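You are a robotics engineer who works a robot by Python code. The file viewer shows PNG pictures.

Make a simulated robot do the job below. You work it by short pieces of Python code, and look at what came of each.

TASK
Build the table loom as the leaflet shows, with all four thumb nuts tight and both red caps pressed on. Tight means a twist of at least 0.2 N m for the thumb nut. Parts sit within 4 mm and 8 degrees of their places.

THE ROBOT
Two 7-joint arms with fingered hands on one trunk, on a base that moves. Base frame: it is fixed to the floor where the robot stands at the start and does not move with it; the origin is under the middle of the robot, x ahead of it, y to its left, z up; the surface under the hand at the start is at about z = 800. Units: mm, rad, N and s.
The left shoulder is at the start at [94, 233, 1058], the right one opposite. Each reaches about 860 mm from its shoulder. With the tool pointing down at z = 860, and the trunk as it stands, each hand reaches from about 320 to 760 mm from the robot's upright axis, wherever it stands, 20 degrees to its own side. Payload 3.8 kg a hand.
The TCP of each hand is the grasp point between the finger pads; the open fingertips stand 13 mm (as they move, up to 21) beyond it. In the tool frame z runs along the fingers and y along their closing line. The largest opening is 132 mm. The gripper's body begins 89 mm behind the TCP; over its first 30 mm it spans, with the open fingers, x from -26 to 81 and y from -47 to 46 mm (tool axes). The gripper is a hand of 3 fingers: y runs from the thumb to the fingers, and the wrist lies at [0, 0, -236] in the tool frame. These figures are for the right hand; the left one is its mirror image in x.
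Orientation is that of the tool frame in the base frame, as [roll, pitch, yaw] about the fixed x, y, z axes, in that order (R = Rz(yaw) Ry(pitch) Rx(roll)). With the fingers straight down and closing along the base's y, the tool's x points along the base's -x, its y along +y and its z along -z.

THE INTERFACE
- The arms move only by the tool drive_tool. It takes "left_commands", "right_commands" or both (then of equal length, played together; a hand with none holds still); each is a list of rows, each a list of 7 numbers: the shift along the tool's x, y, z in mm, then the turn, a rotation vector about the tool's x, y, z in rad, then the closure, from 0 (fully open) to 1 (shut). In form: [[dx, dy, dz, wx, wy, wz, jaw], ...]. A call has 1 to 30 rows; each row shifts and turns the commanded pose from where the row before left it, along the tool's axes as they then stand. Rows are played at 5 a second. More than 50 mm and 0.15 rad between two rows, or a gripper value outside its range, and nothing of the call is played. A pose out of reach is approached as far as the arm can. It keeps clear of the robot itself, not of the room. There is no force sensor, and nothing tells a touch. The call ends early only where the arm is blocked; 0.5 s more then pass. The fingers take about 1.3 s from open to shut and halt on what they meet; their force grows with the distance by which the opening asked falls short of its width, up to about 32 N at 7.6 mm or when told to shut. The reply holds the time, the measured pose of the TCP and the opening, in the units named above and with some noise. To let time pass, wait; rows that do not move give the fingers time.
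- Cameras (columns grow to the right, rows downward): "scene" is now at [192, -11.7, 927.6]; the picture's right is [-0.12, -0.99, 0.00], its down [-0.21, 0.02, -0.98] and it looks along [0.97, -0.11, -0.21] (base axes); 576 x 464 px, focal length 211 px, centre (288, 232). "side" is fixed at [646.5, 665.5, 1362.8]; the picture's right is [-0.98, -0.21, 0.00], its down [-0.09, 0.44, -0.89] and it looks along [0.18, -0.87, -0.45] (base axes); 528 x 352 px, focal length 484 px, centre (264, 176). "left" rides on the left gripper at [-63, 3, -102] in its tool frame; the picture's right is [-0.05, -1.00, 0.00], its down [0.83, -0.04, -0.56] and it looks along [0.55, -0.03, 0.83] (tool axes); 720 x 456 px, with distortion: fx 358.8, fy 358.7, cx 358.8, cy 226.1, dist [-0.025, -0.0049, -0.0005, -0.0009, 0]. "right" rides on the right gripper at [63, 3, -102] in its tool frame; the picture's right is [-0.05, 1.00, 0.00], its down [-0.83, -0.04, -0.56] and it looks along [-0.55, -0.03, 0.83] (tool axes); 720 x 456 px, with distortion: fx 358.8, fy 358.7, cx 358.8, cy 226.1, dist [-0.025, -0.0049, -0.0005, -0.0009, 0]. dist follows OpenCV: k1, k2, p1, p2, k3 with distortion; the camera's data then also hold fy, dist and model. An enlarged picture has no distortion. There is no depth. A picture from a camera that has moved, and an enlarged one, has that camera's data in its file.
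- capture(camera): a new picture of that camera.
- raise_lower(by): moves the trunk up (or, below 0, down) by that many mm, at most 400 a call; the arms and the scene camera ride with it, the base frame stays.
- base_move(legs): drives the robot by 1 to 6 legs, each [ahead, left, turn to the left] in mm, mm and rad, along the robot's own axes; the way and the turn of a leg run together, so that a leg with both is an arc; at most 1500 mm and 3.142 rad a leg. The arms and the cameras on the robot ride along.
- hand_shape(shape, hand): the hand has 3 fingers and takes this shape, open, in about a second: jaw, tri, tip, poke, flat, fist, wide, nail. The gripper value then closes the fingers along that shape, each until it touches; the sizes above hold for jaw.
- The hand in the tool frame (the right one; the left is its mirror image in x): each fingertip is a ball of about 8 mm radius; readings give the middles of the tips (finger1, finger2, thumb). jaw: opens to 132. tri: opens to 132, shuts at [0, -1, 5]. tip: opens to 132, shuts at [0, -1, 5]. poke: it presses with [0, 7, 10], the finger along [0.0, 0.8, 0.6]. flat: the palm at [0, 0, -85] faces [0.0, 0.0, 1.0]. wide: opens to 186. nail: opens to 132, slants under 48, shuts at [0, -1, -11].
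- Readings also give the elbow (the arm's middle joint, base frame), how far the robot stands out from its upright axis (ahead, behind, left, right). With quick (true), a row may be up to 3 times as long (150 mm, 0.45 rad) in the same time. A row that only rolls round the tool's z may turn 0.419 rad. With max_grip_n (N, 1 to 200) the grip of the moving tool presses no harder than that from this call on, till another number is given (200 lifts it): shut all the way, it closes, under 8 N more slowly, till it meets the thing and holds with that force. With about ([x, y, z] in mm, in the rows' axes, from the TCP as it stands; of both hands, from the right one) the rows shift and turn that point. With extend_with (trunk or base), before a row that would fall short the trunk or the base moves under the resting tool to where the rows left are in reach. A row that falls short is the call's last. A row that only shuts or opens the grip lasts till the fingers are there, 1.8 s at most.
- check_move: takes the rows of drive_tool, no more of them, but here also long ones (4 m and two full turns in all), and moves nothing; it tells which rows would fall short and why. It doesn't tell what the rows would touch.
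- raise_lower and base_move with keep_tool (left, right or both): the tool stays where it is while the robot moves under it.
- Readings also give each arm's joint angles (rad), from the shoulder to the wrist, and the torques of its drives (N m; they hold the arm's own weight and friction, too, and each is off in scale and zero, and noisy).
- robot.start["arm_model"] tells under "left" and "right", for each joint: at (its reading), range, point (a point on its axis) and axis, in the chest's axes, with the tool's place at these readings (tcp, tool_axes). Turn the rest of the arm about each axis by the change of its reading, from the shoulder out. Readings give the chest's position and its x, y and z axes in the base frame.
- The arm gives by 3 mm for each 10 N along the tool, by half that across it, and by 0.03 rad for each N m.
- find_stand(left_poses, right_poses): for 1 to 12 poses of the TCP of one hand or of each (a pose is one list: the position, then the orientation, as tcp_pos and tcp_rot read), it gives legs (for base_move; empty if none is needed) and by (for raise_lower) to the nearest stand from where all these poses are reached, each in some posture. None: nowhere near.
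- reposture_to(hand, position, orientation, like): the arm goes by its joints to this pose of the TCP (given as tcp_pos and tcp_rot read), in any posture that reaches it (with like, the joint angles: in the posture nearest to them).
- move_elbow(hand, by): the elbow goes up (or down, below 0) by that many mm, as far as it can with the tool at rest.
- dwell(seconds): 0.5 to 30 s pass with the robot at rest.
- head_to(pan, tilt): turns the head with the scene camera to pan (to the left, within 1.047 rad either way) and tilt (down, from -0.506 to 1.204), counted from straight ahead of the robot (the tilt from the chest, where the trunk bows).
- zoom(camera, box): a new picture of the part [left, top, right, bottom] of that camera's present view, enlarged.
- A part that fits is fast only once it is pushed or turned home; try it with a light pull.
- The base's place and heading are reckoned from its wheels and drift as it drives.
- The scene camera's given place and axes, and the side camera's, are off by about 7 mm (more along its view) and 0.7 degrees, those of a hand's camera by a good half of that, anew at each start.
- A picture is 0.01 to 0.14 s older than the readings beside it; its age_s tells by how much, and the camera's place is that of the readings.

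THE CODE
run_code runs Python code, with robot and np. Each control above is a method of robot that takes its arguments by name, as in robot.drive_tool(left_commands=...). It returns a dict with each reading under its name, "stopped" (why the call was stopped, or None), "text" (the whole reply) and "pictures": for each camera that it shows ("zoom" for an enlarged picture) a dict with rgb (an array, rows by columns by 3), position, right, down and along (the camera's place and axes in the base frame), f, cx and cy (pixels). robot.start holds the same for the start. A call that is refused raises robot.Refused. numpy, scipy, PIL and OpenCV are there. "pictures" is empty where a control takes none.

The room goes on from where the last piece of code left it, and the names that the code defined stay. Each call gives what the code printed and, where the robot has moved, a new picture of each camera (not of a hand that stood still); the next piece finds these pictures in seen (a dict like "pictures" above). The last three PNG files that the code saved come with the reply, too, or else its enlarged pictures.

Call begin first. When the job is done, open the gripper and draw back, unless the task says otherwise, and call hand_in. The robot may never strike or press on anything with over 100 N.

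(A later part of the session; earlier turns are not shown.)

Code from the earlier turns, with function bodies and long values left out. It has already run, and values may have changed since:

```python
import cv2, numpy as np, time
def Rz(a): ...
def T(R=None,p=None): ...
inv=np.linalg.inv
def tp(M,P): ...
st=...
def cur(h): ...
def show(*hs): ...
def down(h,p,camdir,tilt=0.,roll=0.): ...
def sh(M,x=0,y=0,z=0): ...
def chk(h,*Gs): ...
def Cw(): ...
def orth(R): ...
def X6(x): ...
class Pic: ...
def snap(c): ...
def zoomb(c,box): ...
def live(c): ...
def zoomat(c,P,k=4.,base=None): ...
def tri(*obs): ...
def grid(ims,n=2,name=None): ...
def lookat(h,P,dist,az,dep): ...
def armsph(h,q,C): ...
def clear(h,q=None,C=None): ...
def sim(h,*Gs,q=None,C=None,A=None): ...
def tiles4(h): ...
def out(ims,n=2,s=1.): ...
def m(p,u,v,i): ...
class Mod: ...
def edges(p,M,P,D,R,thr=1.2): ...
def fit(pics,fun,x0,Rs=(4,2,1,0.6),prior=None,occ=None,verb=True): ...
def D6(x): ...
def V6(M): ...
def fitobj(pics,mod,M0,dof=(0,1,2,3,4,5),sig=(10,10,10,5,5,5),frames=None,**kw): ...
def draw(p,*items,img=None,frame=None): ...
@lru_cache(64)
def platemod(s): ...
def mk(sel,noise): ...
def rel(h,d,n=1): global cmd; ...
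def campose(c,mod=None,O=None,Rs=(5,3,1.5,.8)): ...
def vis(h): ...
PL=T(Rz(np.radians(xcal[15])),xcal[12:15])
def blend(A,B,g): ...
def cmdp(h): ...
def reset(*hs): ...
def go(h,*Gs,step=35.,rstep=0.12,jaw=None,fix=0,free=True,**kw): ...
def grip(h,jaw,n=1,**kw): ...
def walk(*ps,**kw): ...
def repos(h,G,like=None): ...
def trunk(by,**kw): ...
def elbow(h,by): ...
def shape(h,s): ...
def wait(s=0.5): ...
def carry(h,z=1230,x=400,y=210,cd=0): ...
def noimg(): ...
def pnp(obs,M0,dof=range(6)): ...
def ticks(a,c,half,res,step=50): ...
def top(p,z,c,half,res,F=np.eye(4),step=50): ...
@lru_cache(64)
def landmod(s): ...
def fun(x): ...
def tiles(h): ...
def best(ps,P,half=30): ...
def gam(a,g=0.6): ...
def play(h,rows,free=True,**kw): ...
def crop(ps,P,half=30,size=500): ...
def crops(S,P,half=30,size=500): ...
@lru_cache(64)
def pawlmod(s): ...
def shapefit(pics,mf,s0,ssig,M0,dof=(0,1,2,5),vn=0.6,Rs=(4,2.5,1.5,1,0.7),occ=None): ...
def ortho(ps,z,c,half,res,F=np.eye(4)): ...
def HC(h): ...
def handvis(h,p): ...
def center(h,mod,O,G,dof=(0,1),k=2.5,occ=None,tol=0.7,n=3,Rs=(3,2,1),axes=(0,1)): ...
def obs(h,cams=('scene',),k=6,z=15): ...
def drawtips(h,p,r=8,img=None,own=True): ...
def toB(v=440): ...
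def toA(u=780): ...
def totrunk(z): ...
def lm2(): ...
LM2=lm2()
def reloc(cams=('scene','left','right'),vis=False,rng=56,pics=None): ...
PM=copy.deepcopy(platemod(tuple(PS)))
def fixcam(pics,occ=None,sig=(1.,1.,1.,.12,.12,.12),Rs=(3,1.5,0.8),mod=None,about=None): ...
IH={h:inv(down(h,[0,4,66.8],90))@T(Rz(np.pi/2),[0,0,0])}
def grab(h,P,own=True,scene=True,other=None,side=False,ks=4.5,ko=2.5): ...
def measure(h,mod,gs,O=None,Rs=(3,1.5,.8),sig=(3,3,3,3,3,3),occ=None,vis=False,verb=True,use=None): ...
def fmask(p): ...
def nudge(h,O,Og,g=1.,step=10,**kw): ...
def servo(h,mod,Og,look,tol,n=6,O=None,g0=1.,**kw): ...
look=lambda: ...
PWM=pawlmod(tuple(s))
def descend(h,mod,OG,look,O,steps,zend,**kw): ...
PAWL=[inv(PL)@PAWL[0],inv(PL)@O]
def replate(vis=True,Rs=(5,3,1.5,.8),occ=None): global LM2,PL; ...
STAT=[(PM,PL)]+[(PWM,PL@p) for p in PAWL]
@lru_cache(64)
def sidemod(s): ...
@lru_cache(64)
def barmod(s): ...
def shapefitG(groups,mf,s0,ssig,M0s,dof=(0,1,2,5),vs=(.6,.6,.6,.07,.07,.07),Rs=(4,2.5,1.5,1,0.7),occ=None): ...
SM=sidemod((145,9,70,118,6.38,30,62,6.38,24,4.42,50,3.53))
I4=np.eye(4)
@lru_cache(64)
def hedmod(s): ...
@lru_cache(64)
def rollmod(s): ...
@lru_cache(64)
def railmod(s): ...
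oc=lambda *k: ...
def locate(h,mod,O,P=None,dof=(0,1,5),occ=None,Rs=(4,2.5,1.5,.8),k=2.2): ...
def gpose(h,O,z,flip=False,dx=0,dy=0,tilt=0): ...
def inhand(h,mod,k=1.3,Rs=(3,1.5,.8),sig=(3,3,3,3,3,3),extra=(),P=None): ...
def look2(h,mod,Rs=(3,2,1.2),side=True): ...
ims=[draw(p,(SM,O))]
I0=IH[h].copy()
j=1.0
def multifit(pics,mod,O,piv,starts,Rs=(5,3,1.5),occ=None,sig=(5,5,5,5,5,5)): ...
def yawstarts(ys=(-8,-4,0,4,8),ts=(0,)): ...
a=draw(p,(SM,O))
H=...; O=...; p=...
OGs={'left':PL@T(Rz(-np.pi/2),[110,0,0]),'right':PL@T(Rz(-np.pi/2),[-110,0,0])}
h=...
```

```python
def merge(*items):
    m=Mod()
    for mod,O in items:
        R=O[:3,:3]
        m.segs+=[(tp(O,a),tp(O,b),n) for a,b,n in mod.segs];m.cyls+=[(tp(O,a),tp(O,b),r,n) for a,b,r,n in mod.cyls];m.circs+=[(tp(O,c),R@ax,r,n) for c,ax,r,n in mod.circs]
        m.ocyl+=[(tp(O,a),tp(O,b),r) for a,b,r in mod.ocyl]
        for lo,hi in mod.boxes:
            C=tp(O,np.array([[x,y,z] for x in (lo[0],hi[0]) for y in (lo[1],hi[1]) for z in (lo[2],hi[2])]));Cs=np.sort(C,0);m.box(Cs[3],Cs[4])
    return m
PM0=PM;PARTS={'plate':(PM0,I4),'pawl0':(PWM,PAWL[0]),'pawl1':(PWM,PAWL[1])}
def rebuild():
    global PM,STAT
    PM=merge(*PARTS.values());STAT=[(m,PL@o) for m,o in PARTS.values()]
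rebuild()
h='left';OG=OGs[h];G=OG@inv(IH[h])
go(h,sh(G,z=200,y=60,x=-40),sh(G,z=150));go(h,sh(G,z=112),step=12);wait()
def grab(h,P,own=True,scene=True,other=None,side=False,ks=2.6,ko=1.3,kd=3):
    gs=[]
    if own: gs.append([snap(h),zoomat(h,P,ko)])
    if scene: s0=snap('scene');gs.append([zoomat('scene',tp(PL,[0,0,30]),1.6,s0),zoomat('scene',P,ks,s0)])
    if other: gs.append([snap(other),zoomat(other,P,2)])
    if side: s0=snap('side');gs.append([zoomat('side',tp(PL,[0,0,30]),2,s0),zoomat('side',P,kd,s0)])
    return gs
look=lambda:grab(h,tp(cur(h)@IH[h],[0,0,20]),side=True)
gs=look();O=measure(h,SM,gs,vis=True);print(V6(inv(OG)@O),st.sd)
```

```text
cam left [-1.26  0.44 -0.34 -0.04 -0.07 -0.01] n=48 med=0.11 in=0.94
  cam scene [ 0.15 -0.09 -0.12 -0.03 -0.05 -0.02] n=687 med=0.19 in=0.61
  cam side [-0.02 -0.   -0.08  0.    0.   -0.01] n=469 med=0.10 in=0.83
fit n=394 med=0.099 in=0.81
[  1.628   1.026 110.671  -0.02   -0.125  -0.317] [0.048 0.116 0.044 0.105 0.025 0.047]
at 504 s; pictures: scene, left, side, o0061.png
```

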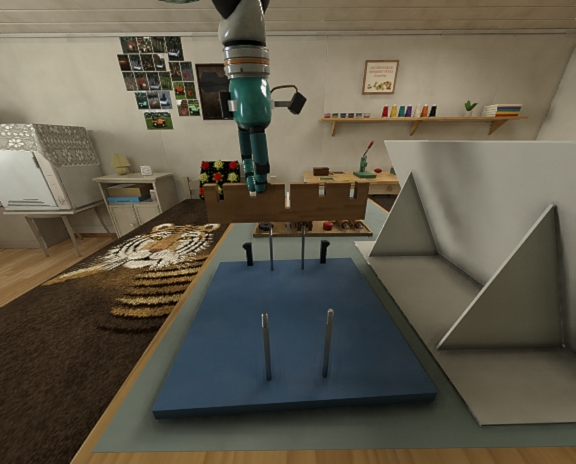

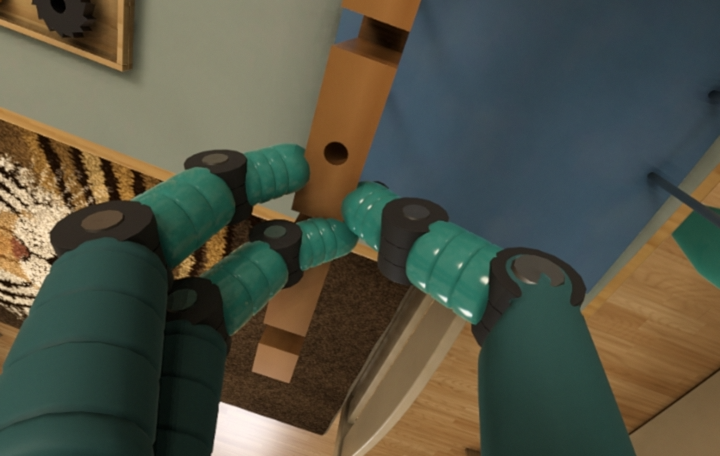

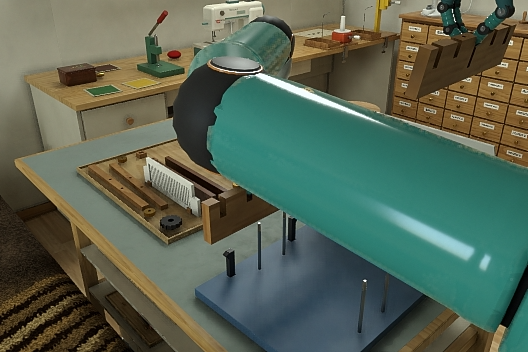

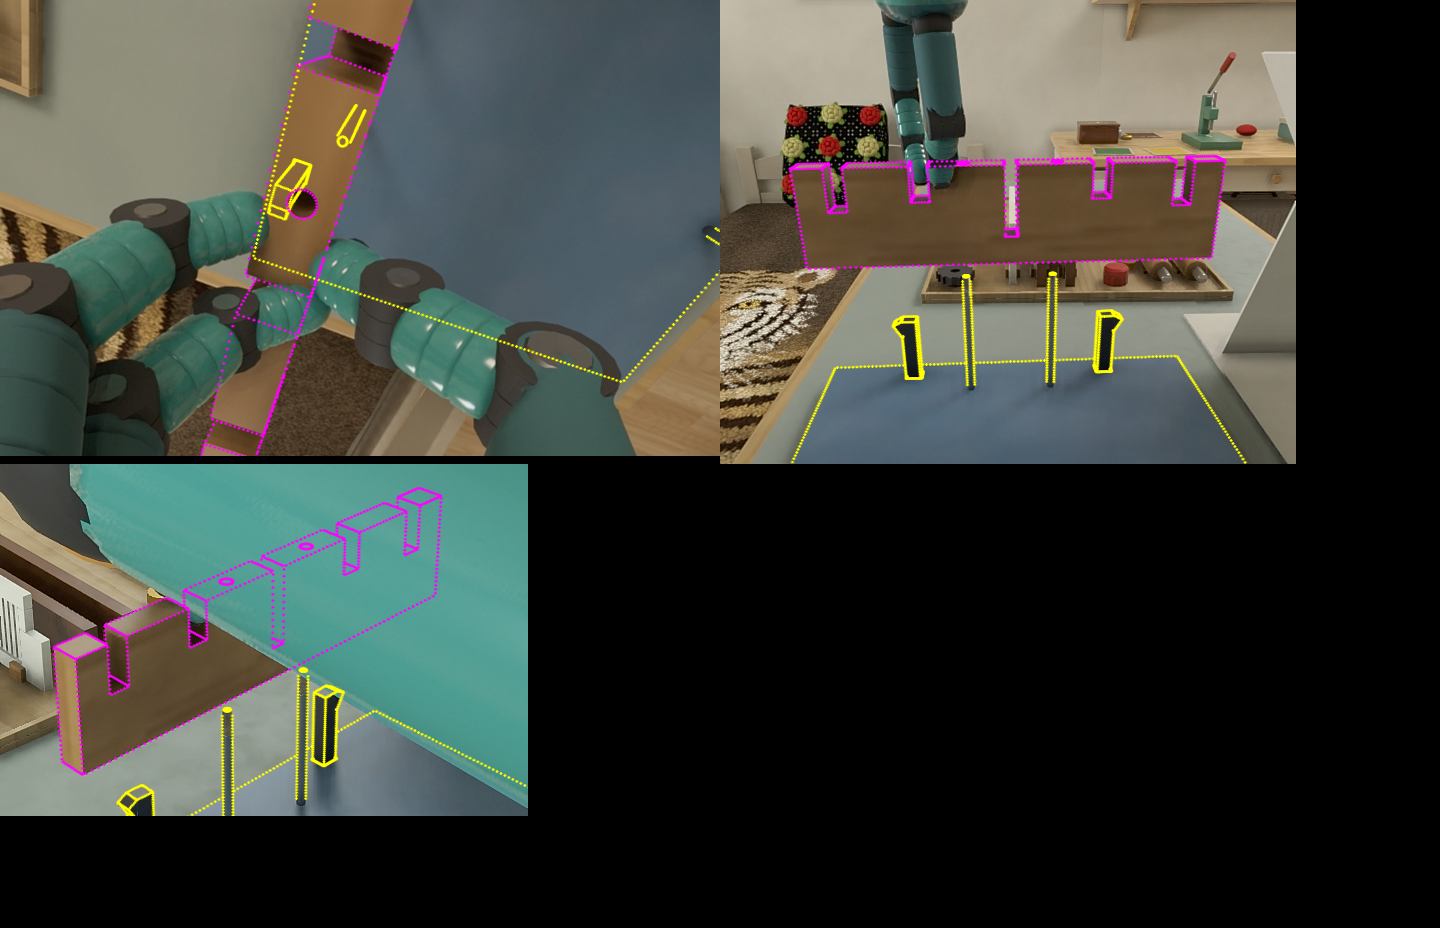

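```python
CSIG={'scene':(2,2,2,.25,.25,.25),'side':(.3,.3,.3,.03,.03,.03),'left':(1,1,1,.12,.12,.12),'right':(1,1,1,.12,.12,.12)}
def joint(gs,objs,Rs=(3,1.5,.8),sig=(3,3,3,3,3,3),static=None,occ=None,part_from=1):
    """objs: list of (mod,O[,sig]); fits their poses and each camera's pose against the static model"""
    static=static or (PM,PL);Ks=[g[0].pose() for g in gs];no=len(objs);n=6*no+6*len(gs);x=np.zeros(n)
    sg=np.concatenate([np.array(o[2] if len(o)>2 else sig,float) for o in objs]+[np.array(CSIG[g[0].cam]) for g in gs])
    getO=lambda x,k:static[1] if k<0 else objs[k][1]@D6(x[6*k:6*k+6])
    getK=lambda x,i:Ks[i]@D6(x[6*(no+i):6*(no+i)+6])
    mods={-1:static[0],**{k:o[0] for k,o in enumerate(objs)}}
    for R in Rs:
        data=[]
        for i,g in enumerate(gs):
            K=getK(x,i)
            for j,p in enumerate(g):
                for k,mod in mods.items():
                    if k>=0 and j<part_from and len(g)>1: continue
                    O=getO(x,k);M=inv(K)@O;c=inv(M)[:3,3];P,D=mod.pts(c);Z=tp(M,P)[:,2];ok,f,nn=edges(p,M,P,D,np.clip(R*p.f/np.median(np.abs(Z)),2,60));ok&=~mod.hidden(P,c)
                    for om,OM in [(mods[q],getO(x,q)) for q in mods if q!=k]+(occ or []):
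                        if ok.any(): ok[ok]&=~om.hidden(tp(inv(OM)@O,P[ok]),(inv(OM)@K)[:3,3],-0.4)
                    if ok.any(): data.append((i,k,p,P[ok],f[ok],nn[ok],Z[ok]/p.f/0.2))
        def r1(x,d): i,k,p,P,f,nn,w=d;return ((p.pc(tp(inv(getK(x,i))@getO(x,k),P))-f)*nn).sum(1)*w
        sc=max(R/0.2/4,0.8);Js=[]
        for d in data:
            idx=list(range(6*(no+d[0]),6*(no+d[0])+6))+(list(range(6*d[1],6*d[1]+6)) if d[1]>=0 else []);r0=r1(x,d);J=np.zeros((len(r0),n))
            for q in idx: y=x.copy();y[q]+=1e-3;J[:,q]=(r1(y,d)-r0)/1e-3
            Js.append(J)
        J=np.vstack(Js)
        for it in range(5):
            r0=np.concatenate([r1(x,d) for d in data]);w=1/(1+(r0/sc)**2);A=J.T@(J*w[:,None])+np.diag(4/sg**2);x=x-np.linalg.solve(A,J.T@(w*r0)+4*x/sg**2)
    st.sd=2*np.sqrt(np.diag(np.linalg.inv(A)));rs=[(d[1],np.abs(r1(x,d))) for d in data]
    def q(sel):
        r=np.concatenate([r for k,r in rs if sel(k)]+[np.zeros(0)]);return (len(r),float(np.median(r)*.2),float((r<1.5).mean())) if len(r) else (0,9.,0.)
    st.q=q(lambda k:k>=0);st.qs=q(lambda k:k<0);st.cx=x[6*no:].reshape(-1,6)
    for i,g in enumerate(gs):
        for p in g: p.fix=getK(x,i)
    return [getO(x,k) for k in range(no)]
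def measure(h,mod,gs,O=None,Rs=(3,1.5,.8),sig=(3,3,3,3,3,3),occ=None,vis=False,verb=True):
    O=cur(h)@IH[h] if O is None else O
    O=joint(gs,[(mod,O)],Rs,sig,occ=occ)[0]
    IH[h]=inv(handvis(h,gs[0][0]) if gs[0][0].cam==h else cur(h))@O
    if verb: print(st.q,st.qs,'\n',st.cx.round(2),st.sd[:6])
    if vis: showfit(gs,(mod,O))
    return O
def showfit(gs,*items): out([draw(g[-1],(PM,PL),*items,img=gam(g[-1],.7)) for g in gs],3 if len(gs)==3 else 2)
t0=time.time();O=measure(h,SM,gs);print(V6(inv(OG)@O),time.time()-t0)
O=servo(h,SM,sh(OG,z=101.5),look,np.array([.5,.5,1.2,.4,.4,.4]),n=6,O=O)
gs=look();O=measure(h,SM,gs,vis=True);print(V6(inv(OG)@O))
```

```text
(394, 0.08727782347591641, 0.8248730964467005) (1206, 0.13926805563405145, 0.7097844112769486) 
 [[-0.02  0.34 -0.4   0.02 -0.04 -0.05]
 [ 0.01 -0.02 -0.01 -0.   -0.    0.  ]
 [-0.05  0.01 -0.07  0.    0.   -0.  ]] [0.068 0.145 0.075 0.106 0.03  0.053]
[  1.592   1.046 110.683  -0.011  -0.126  -0.321] 0.24251627922058105
  e [ 0.69  0.75  1.11 -0.1   0.05  0.17] n=409 med=0.08 in=0.83
  e [ 0.73 -0.18  0.29 -0.06  0.02  0.13] n=402 med=0.08 in=0.84
  e [ 0.6   0.98  0.41 -0.09  0.04  0.13] n=404 med=0.08 in=0.84
  e [-0.53  0.3   0.53 -0.07  0.04  0.15] n=405 med=0.09 in=0.81
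  e [ 0.93  0.01 -0.04  0.32 -0.3   0.16] n=403 med=0.08 in=0.83
  e [ 0.38  0.23  1.07  0.22  0.04 -0.22] n=405 med=0.09 in=0.81
(403, 0.0893946997109288, 0.8138957816377171) (1153, 0.1440697534970339, 0.7016478751084129) 
 [[-0.41  0.67 -0.45  0.06 -0.02 -0.21]
 [ 0.18 -0.12 -0.2  -0.03 -0.05 -0.  ]
 [-0.07  0.01 -0.17  0.01  0.   -0.01]] [0.067 0.145 0.076 0.104 0.03  0.054]
[  0.399   0.252 102.576   0.216   0.031  -0.213]
at 510 s; pictures: scene, left, side, o0062.png
```

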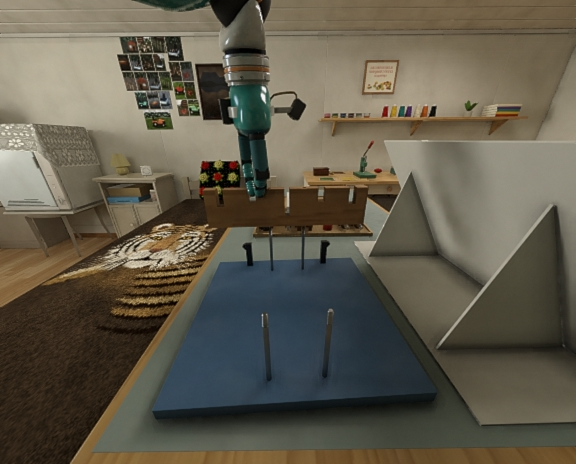

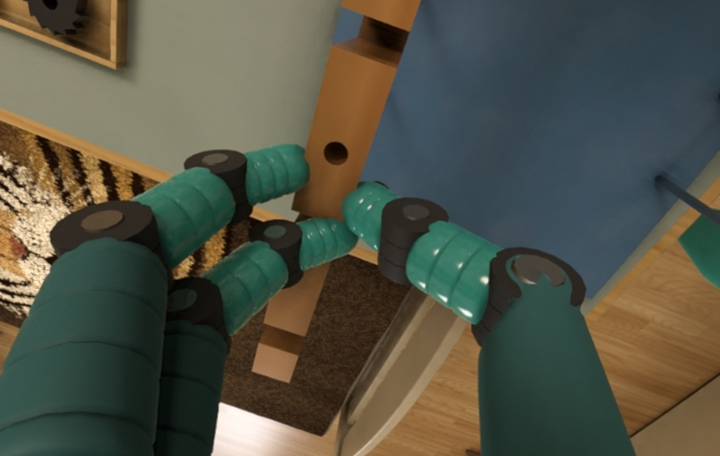

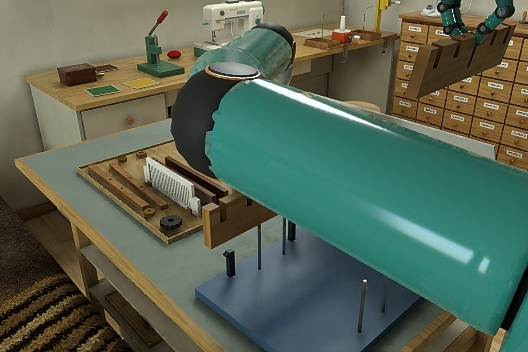

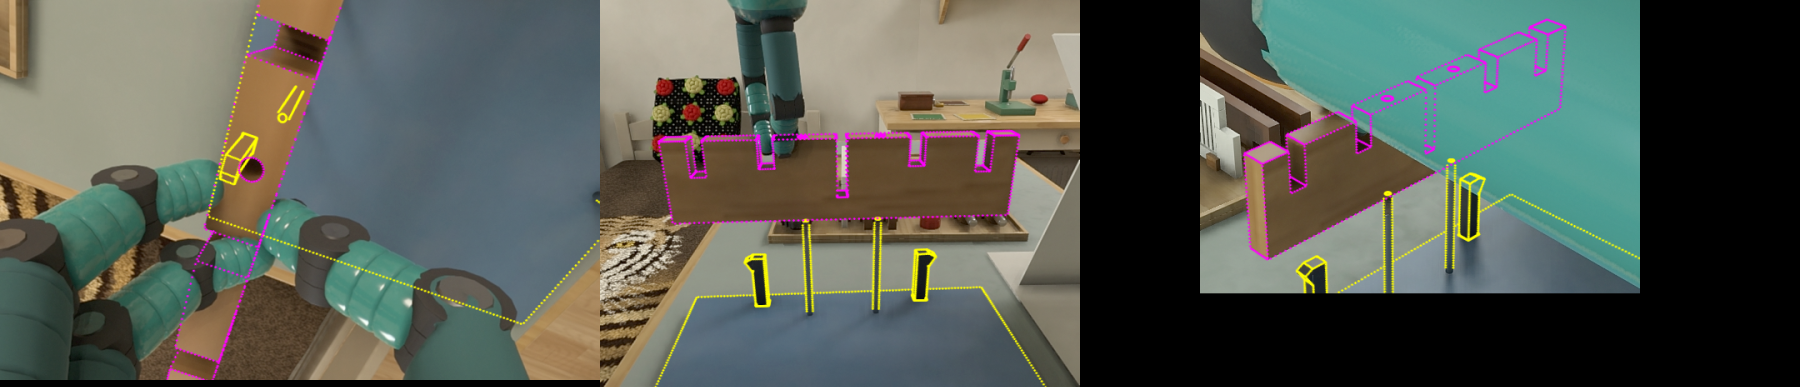

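```python
IH0=IH[h].copy()
O=descend(h,SM,OG,look,O,[7,6,10,15,20,20,15,10],0.5)
showfit(st.gs,(SM,O))
```

```text
e [-0.14  0.2  94.57  0.19  0.02 -0.21] slip [-0.  0. -0.  0.  0.  0.] in=0.80
  e [ 0.08  0.57 88.04  0.19  0.03 -0.18] slip [ 0.1 -0.   0.2  0.  -0.  -0. ] in=0.83
  e [-0.37 -0.54 78.94  0.32  0.14 -0.04] slip [-0.1  0.2 -0.1  0.1  0.1  0.1] in=0.82
  e [-0.61 -0.12 63.87  0.19 -0.45 -0.3 ] slip [ 0.6 -0.   0.4 -0.  -0.5 -0.1] in=0.84
  e [-0.47  0.23 44.43  0.47 -0.54 -0.08] slip [ 0.7  0.5  0.5  0.2 -0.5  0.2] in=0.85
  e [ 0.11 -0.08 24.35  0.35 -1.07 -0.24] slip [ 1.4  0.4  0.8  0.1 -1.1  0. ] in=0.86
  e [ 0.5  -0.26 12.39  0.38 -1.3   0.06] slip [ 1.6  0.6  1.3  0.  -1.3  0.3] in=0.86
  e [-0.81 -0.42  0.77  0.19 -0.2  -0.07] slip [ 0.6  0.4  0.4 -0.  -0.4  0.2] in=0.83
at 522 s; pictures: scene, left, side, o0063.png
```

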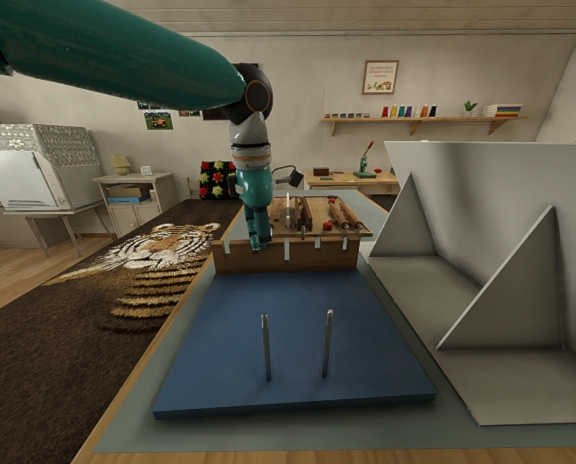

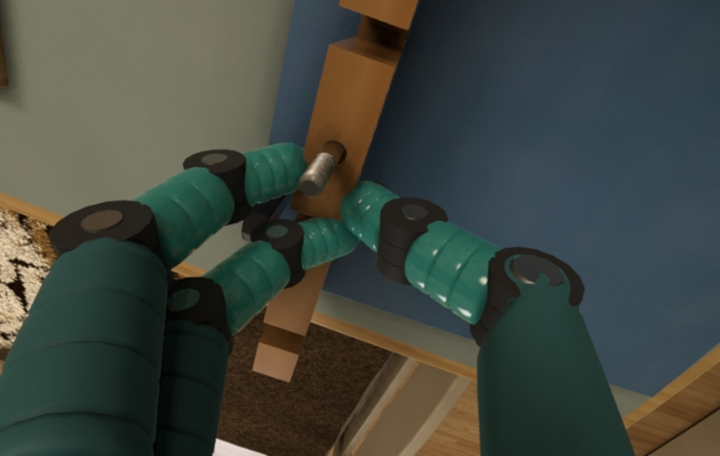

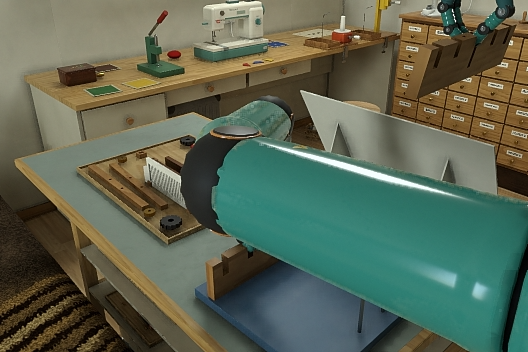

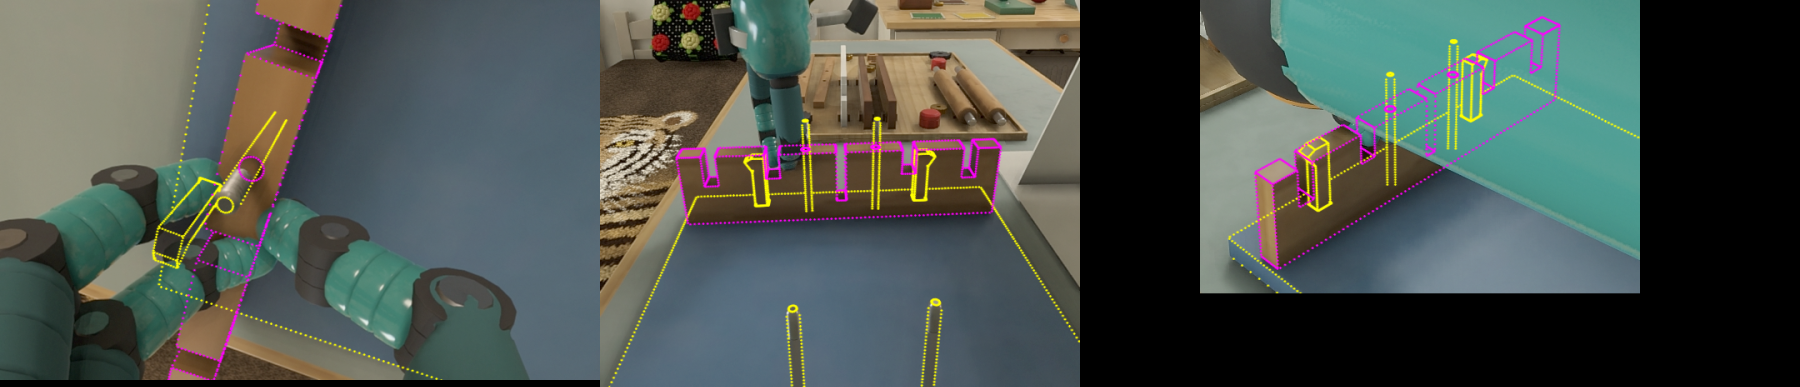

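```python
h='left'
for j,dy in ((0.93,-0.5),(0.86,-1.2),(0.79,-1.3),(0.73,-1.)):
    go(h,sh(cmdp(h),y=dy),jaw=j,free=False);grip(h,j);print(j,st.r['left_fingertips'])
wait();a=snap(h)
go(h,sh(cmdp(h),z=6),step=3,free=False);wait()
gs=look();O=joint(gs,[(SM,O)])[0];print(V6(inv(OG)@O),st.q,st.cx.round(2))
out([a,gs[0][0]]+[draw(g[-1],(SM,O)) for g in gs[1:]])
```

```text
0.93 [[-11.6, 21.9, 4.7], [12.1, 3.7, 3.1], [0.1, -6.9, 2.3]]
0.86 [[-12.8, 24.1, 5.1], [11.9, 6.9, 1.6], [0.1, -10.3, 1.2]]
0.79 [[-12.2, 32.1, 5.3], [11.9, 24.4, 5.0], [-0.2, -23.3, 4.0]]
0.73 [[-12.6, 33.9, 6.8], [12.2, 28.2, 5.8], [-0.5, -26.9, 5.0]]
[-0.511  0.793  0.421  0.181  0.078  0.037] (282, 0.3360206251539481, 0.4716312056737589) [[ 0.27  1.26  0.74 -0.04  0.05 -0.1 ]
 [ 4.06 -1.09 -0.05 -0.24 -0.61 -0.32]
 [-0.13 -0.03 -0.05  0.   -0.02  0.  ]]
at 530 s; pictures: scene, left, side, o0064.png
```

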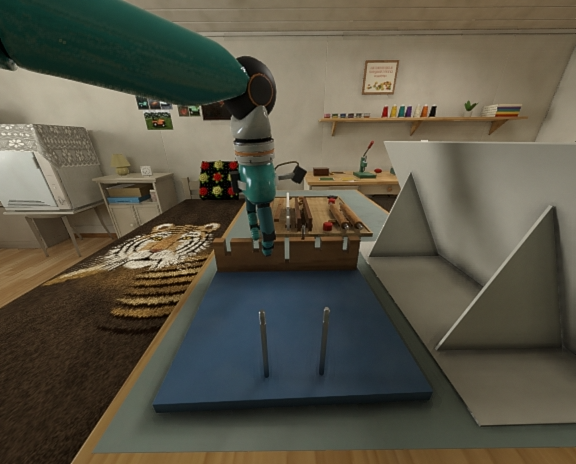

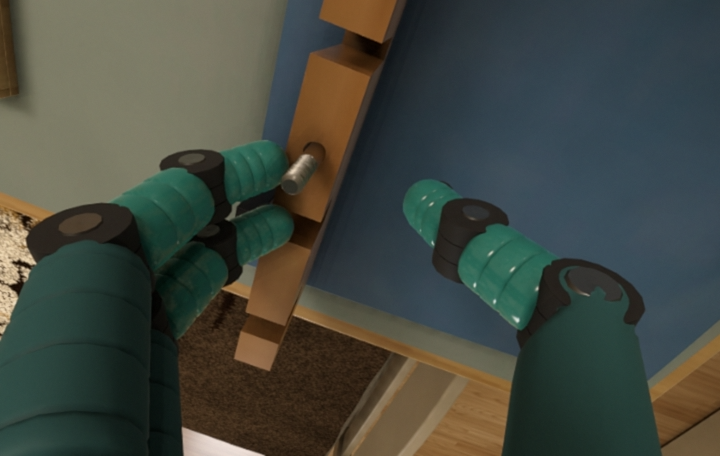

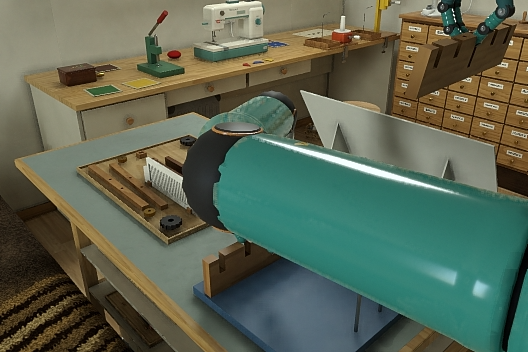

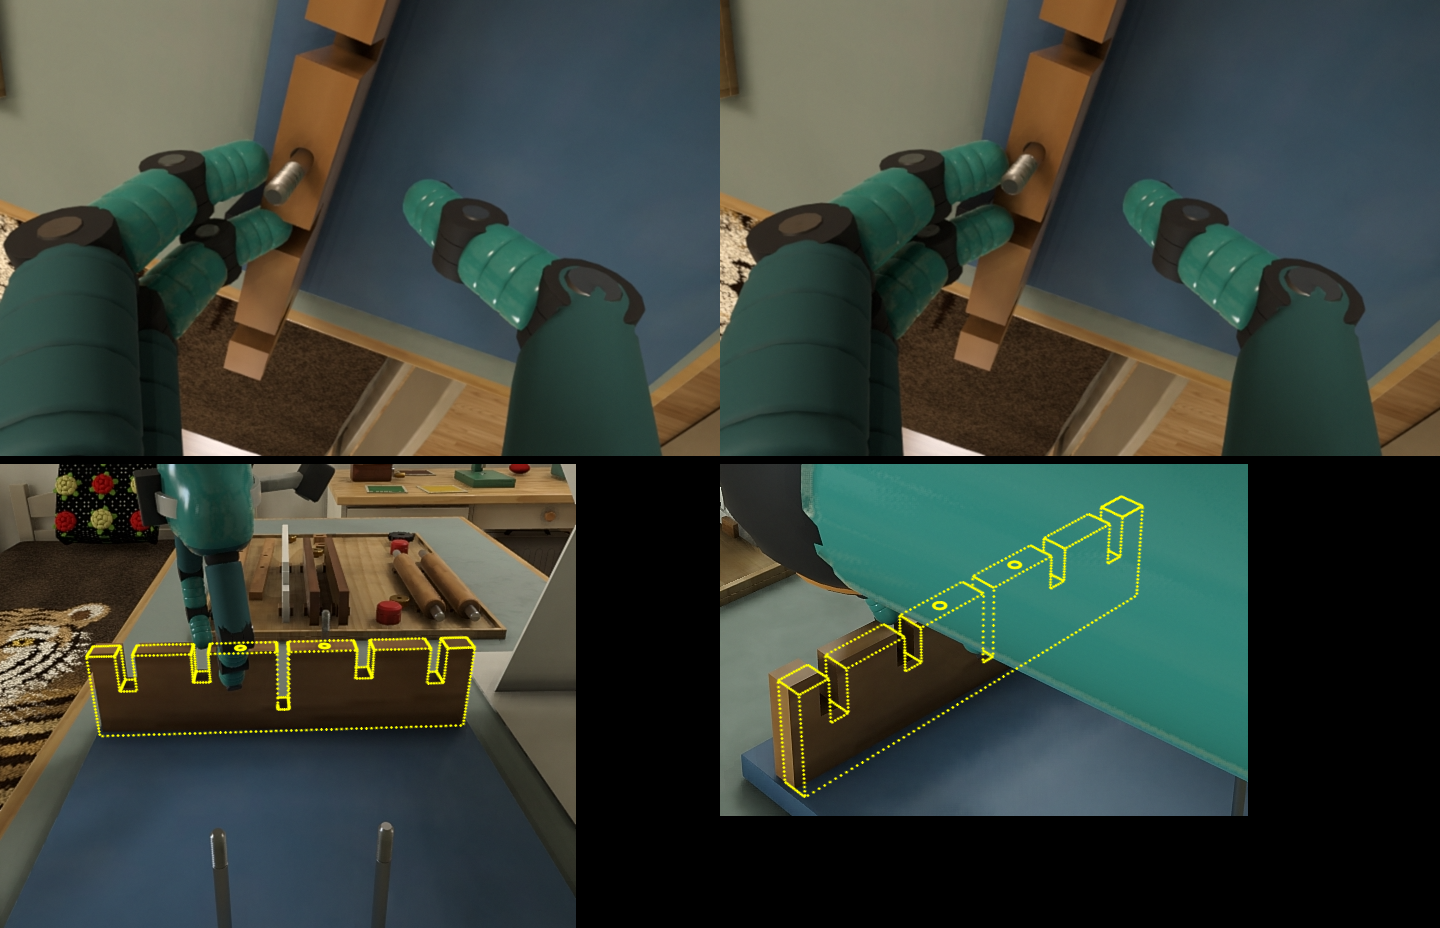

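```python
h='left'
grip(h,0.62);go(h,sh(cmdp(h),z=8),step=3,free=False);wait();a=snap(h)
go(h,sh(cmdp(h),z=25),step=8,free=False);b=snap(h)
go(h,sh(cmdp(h),z=60),jaw=0.);go(h,down(h,[210,640,1040],40),down(h,[150,800,1080],-30));show(h)
PARTS['sideF']=(SM,inv(PL)@OG);rebuild()
def replate(Rs=(8,5,3,1.5,.8),starts=((0,0,0),),occ=None):
    global PL,LM2
    sd=[zoomb('side',[185,180,445,352]),zoomb('side',[180,185,345,295]),zoomb('side',[290,240,450,347])]
    M=multifit(sd,PM,PL,[0,0,0],[[a,b,0,0,0,c] for a,b,c in starts],Rs=Rs,sig=(20,20,.01,.001,.001,5),occ=occ);print('plate moved',V6(inv(PL)@M).round(2),st.q,'now',V6(M).round(1));PL=M;LM2=lm2();rebuild()
    return sd
sd=replate(starts=[(0,0,0),(10,0,0),(10,3,0),(6,0,0)])
out([a,b]+[draw(p,(PM,PL)) for p in sd[:2]])
```

```text
robot [-316.  405.] 0.2 chest z 1180.7 out [512.0, 280.0, 578.0, 512.0] t 539.9
left [ 148.   799.  1080.8] x [ 0.867 -0.498  0.004] z [ 0.002 -0.004 -1.   ] w 131.3 q [ 1.56  1.48 -1.15  1.6   1.79 -1.72 -1.59] elb [-123.  912. 1265.]
plate moved [ 4.47  3.49  0.   -0.   -0.   -2.07] (202, 0.08308873797410198, 0.693069306930693) now [176.3 404.7 819.4  -0.   -0.    0.6]
at 540 s; pictures: scene, left, side, o0065.png
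```

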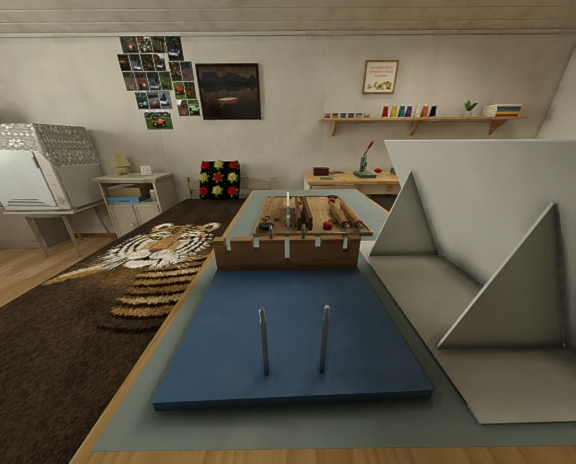

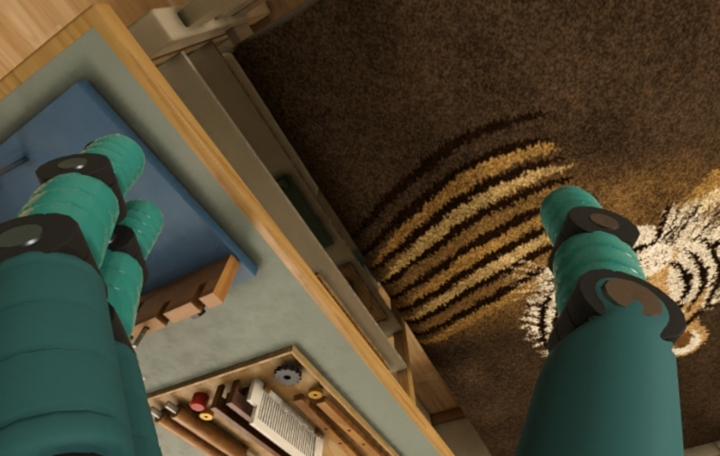

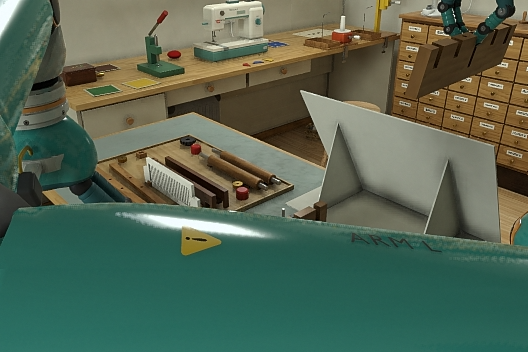

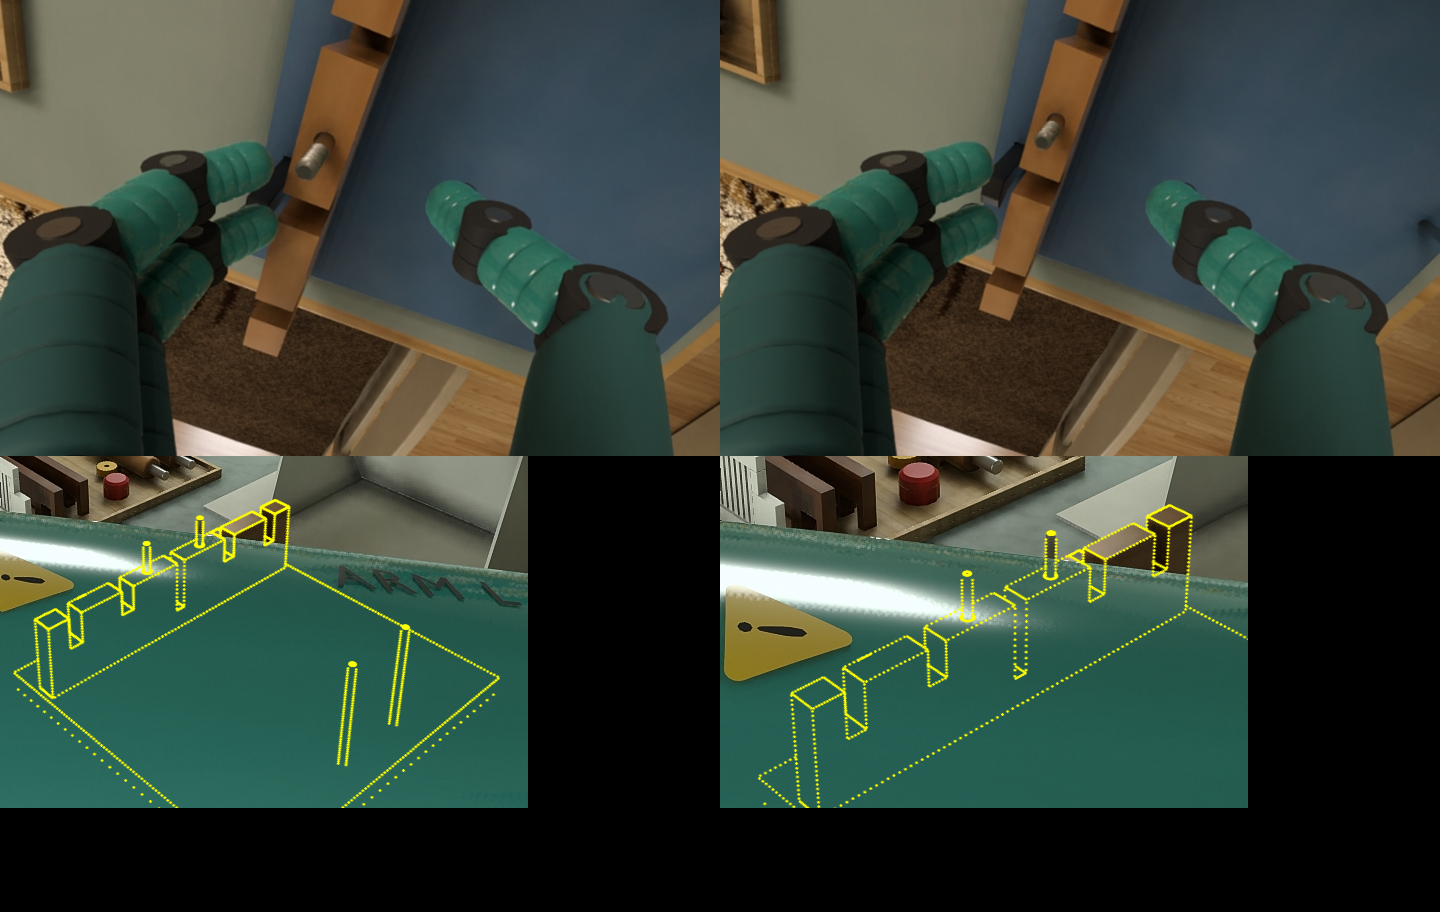

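```python
walk((-315,480,0))
h='left'
G=lookat('left',[120,420,860],430,-80,32);print(G[:3,3],sim(h,G))
go(h,G);elbow(h,-80);show('left')
sd=replate(starts=[(0,0,0),(3,0,0),(0,3,1),(-3,0,0)]);reloc(rng=12)
gs=grab('left',tp(PL,[110,0,40]),side=True,ko=2)
O=joint(gs,[(SM,PL@PARTS['sideF'][1])],static=(merge(*[v for k,v in PARTS.items() if k!='sideF']),PL))[0];PARTS['sideF']=(SM,inv(PL)@O);rebuild();print(V6(PARTS['sideF'][1]),st.q,st.qs,st.cx.round(2))
showfit(gs)
h='right';OG=PL@T(Rz(-np.pi/2),[-110,0,0]);G=OG@inv(IH[h]);print(sim(h,sh(G,z=260),sh(G,z=100),G))
```

```text
[  64.559  679.864 1020.029] [(np.float64(0.1), 467, array([ 1.33,  1.55, -1.04,  2.19,  1.93, -1.14, -2.04]))]
robot [-310.  478.] -0.4 chest z 1179.1 out [461.0, 280.0, 599.0, 512.0] t 545.5
left [  63.4  682.7 1019.8] x [ 0.158 -0.897  0.413] z [ 0.076 -0.406 -0.911] w 131.3 q [ 0.92  1.35 -0.48  2.17  1.8  -1.43 -1.97] elb [-135. 1004. 1163.]
plate moved [-0.35 -2.38 -0.   -0.    0.    1.12] (664, 0.19862082414270452, 0.5993975903614458) now [176.  402.3 819.4  -0.    0.    1.8]
reloc dx 0.1 dy -0.1 da -0.06 n=523 med=0.47 in=0.33 peak 1.41
[110.688   0.449   0.057   0.167  -0.202 -91.221] (554, 0.09296693207397583, 0.855595667870036) (835, 0.13979306617251328, 0.6958083832335329) [[ 0.12  0.31 -0.24  0.04 -0.05 -0.12]
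 [-0.13 -0.11  0.42 -0.03  0.04  0.01]
 [ 0.02  0.02 -0.03 -0.   -0.   -0.  ]]
[(np.float64(0.1), 142, array([ 1.88,  0.86, -1.12,  1.68,  2.07, -1.85,  1.35])), (np.float64(0.0), 78, array([ 1.63,  0.83, -1.26,  1.84,  1.81, -1.6 ,  1.36])), (np.float64(0.0), 17, array([ 1.48,  0.77, -1.37,  1.81,  1.62, -1.47,  1.34]))]
at 546 s; pictures: scene, right, left, side, o0066.png
```

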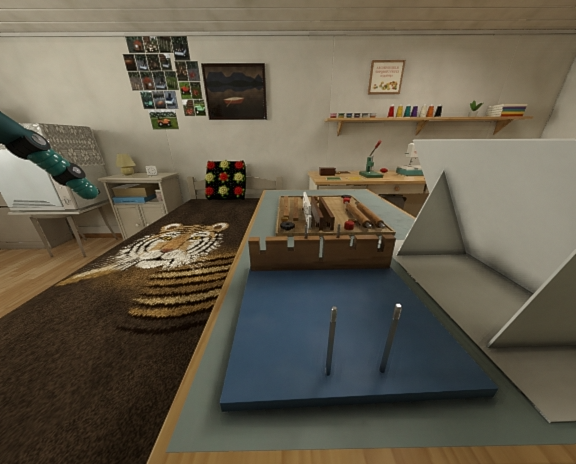

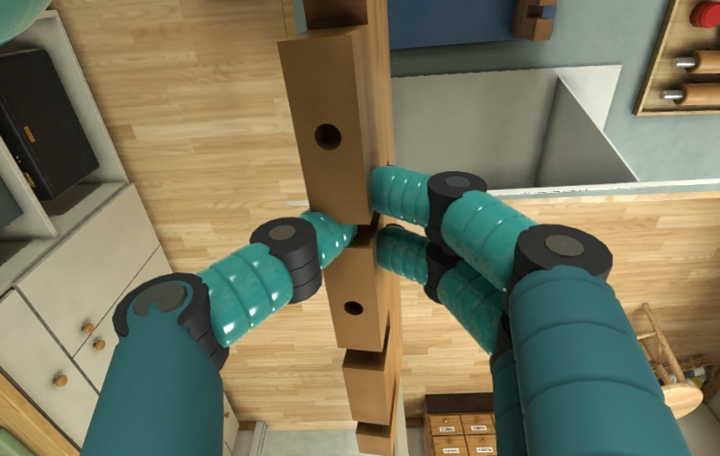

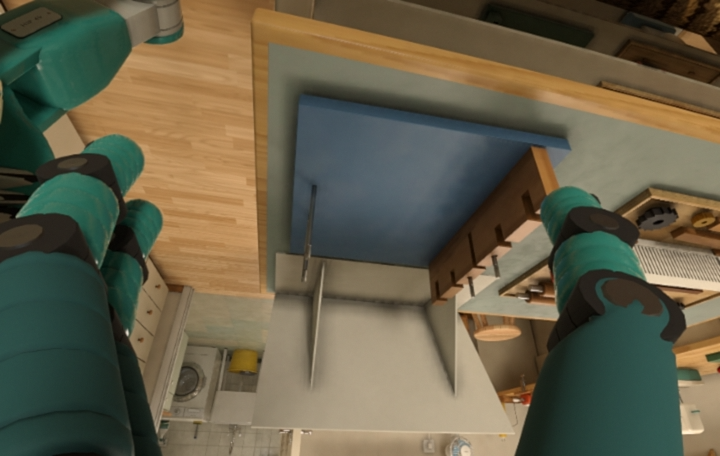

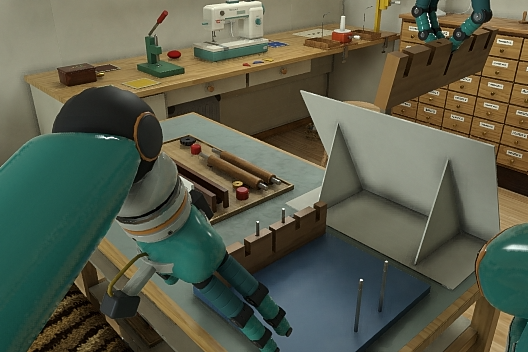

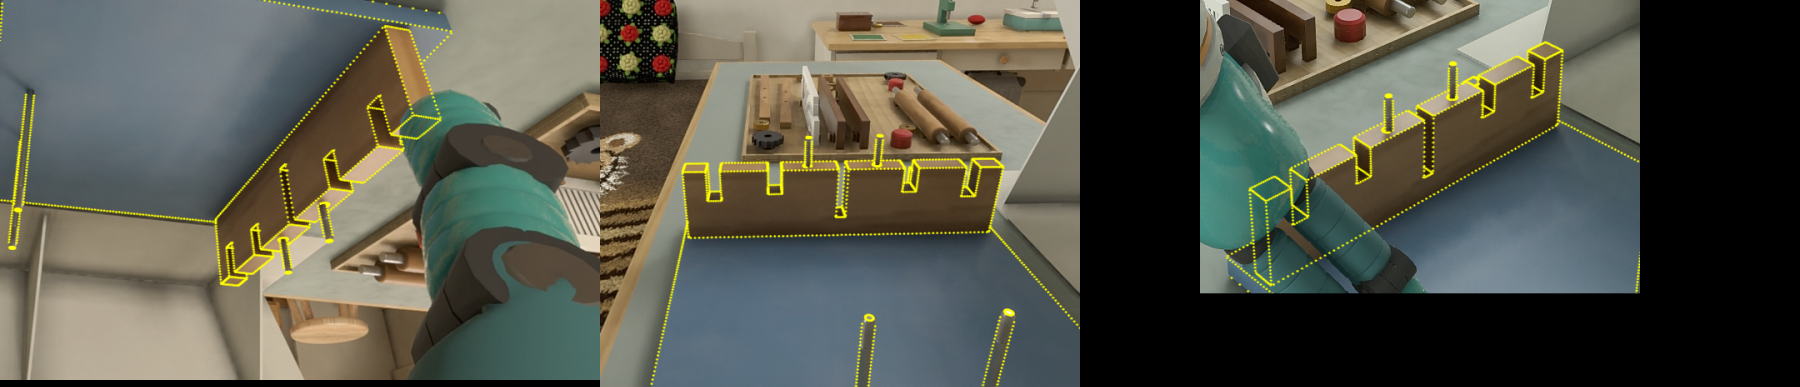

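```python
h='right'
go(h,sh(G,z=330),sh(G,z=190));elbow(h,50);print(clear(h));go(h,sh(G,z=112),step=15);wait();print(clear(h),st.r['right_joint angles'])
look=lambda:grab(h,tp(cur(h)@IH[h],[0,0,15]),side=True,other='left',ks=1.4)
gs=look();O=measure(h,SM,gs,Rs=(4,2.5,1.5,.8));print(V6(inv(OG)@O))
O=servo(h,SM,sh(OG,z=101.5),look,np.array([.6,.6,1.2,.4,.4,.4]),n=6,O=O)
gs=look();O=measure(h,SM,gs,vis=True);print(V6(inv(OG)@O),clear(h))
```

```text
187.43367715293473
161.26953897940393 [2.061, 0.852, -1.787, 1.836, 2.107, -1.244, 1.208]
(590, 0.05989420299277984, 0.9372881355932203) (1424, 0.11648263351828128, 0.7689606741573034) 
 [[-0.01  0.41  0.13  0.02 -0.07  0.06]
 [ 0.05  0.26  0.2   0.06  0.01  0.  ]
 [ 0.42  0.51 -0.32  0.07 -0.09 -0.11]
 [-0.02  0.13 -0.09  0.01 -0.    0.01]] [0.077 0.076 0.071 0.065 0.024 0.022]
[ -1.356   0.596 111.216   1.063  -0.134   0.245]
  e [-0.53  0.16  0.38  0.09  0.39  0.25] n=594 med=0.06 in=0.92
(586, 0.06177516934592625, 0.9266211604095563) (1367, 0.12155226104999967, 0.7629846378931968) 
 [[-0.26  0.24  0.3   0.04 -0.02 -0.03]
 [ 0.14  0.24  0.19  0.04 -0.    0.02]
 [ 0.4   0.52 -0.28  0.07 -0.08 -0.1 ]
 [-0.    0.12 -0.07  0.01 -0.    0.01]] [0.08  0.077 0.077 0.066 0.025 0.022]
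[ -0.524   0.159 101.866   0.096   0.396   0.252] 152.06221980712377
at 552 s; pictures: scene, right, side, o0067.png
```

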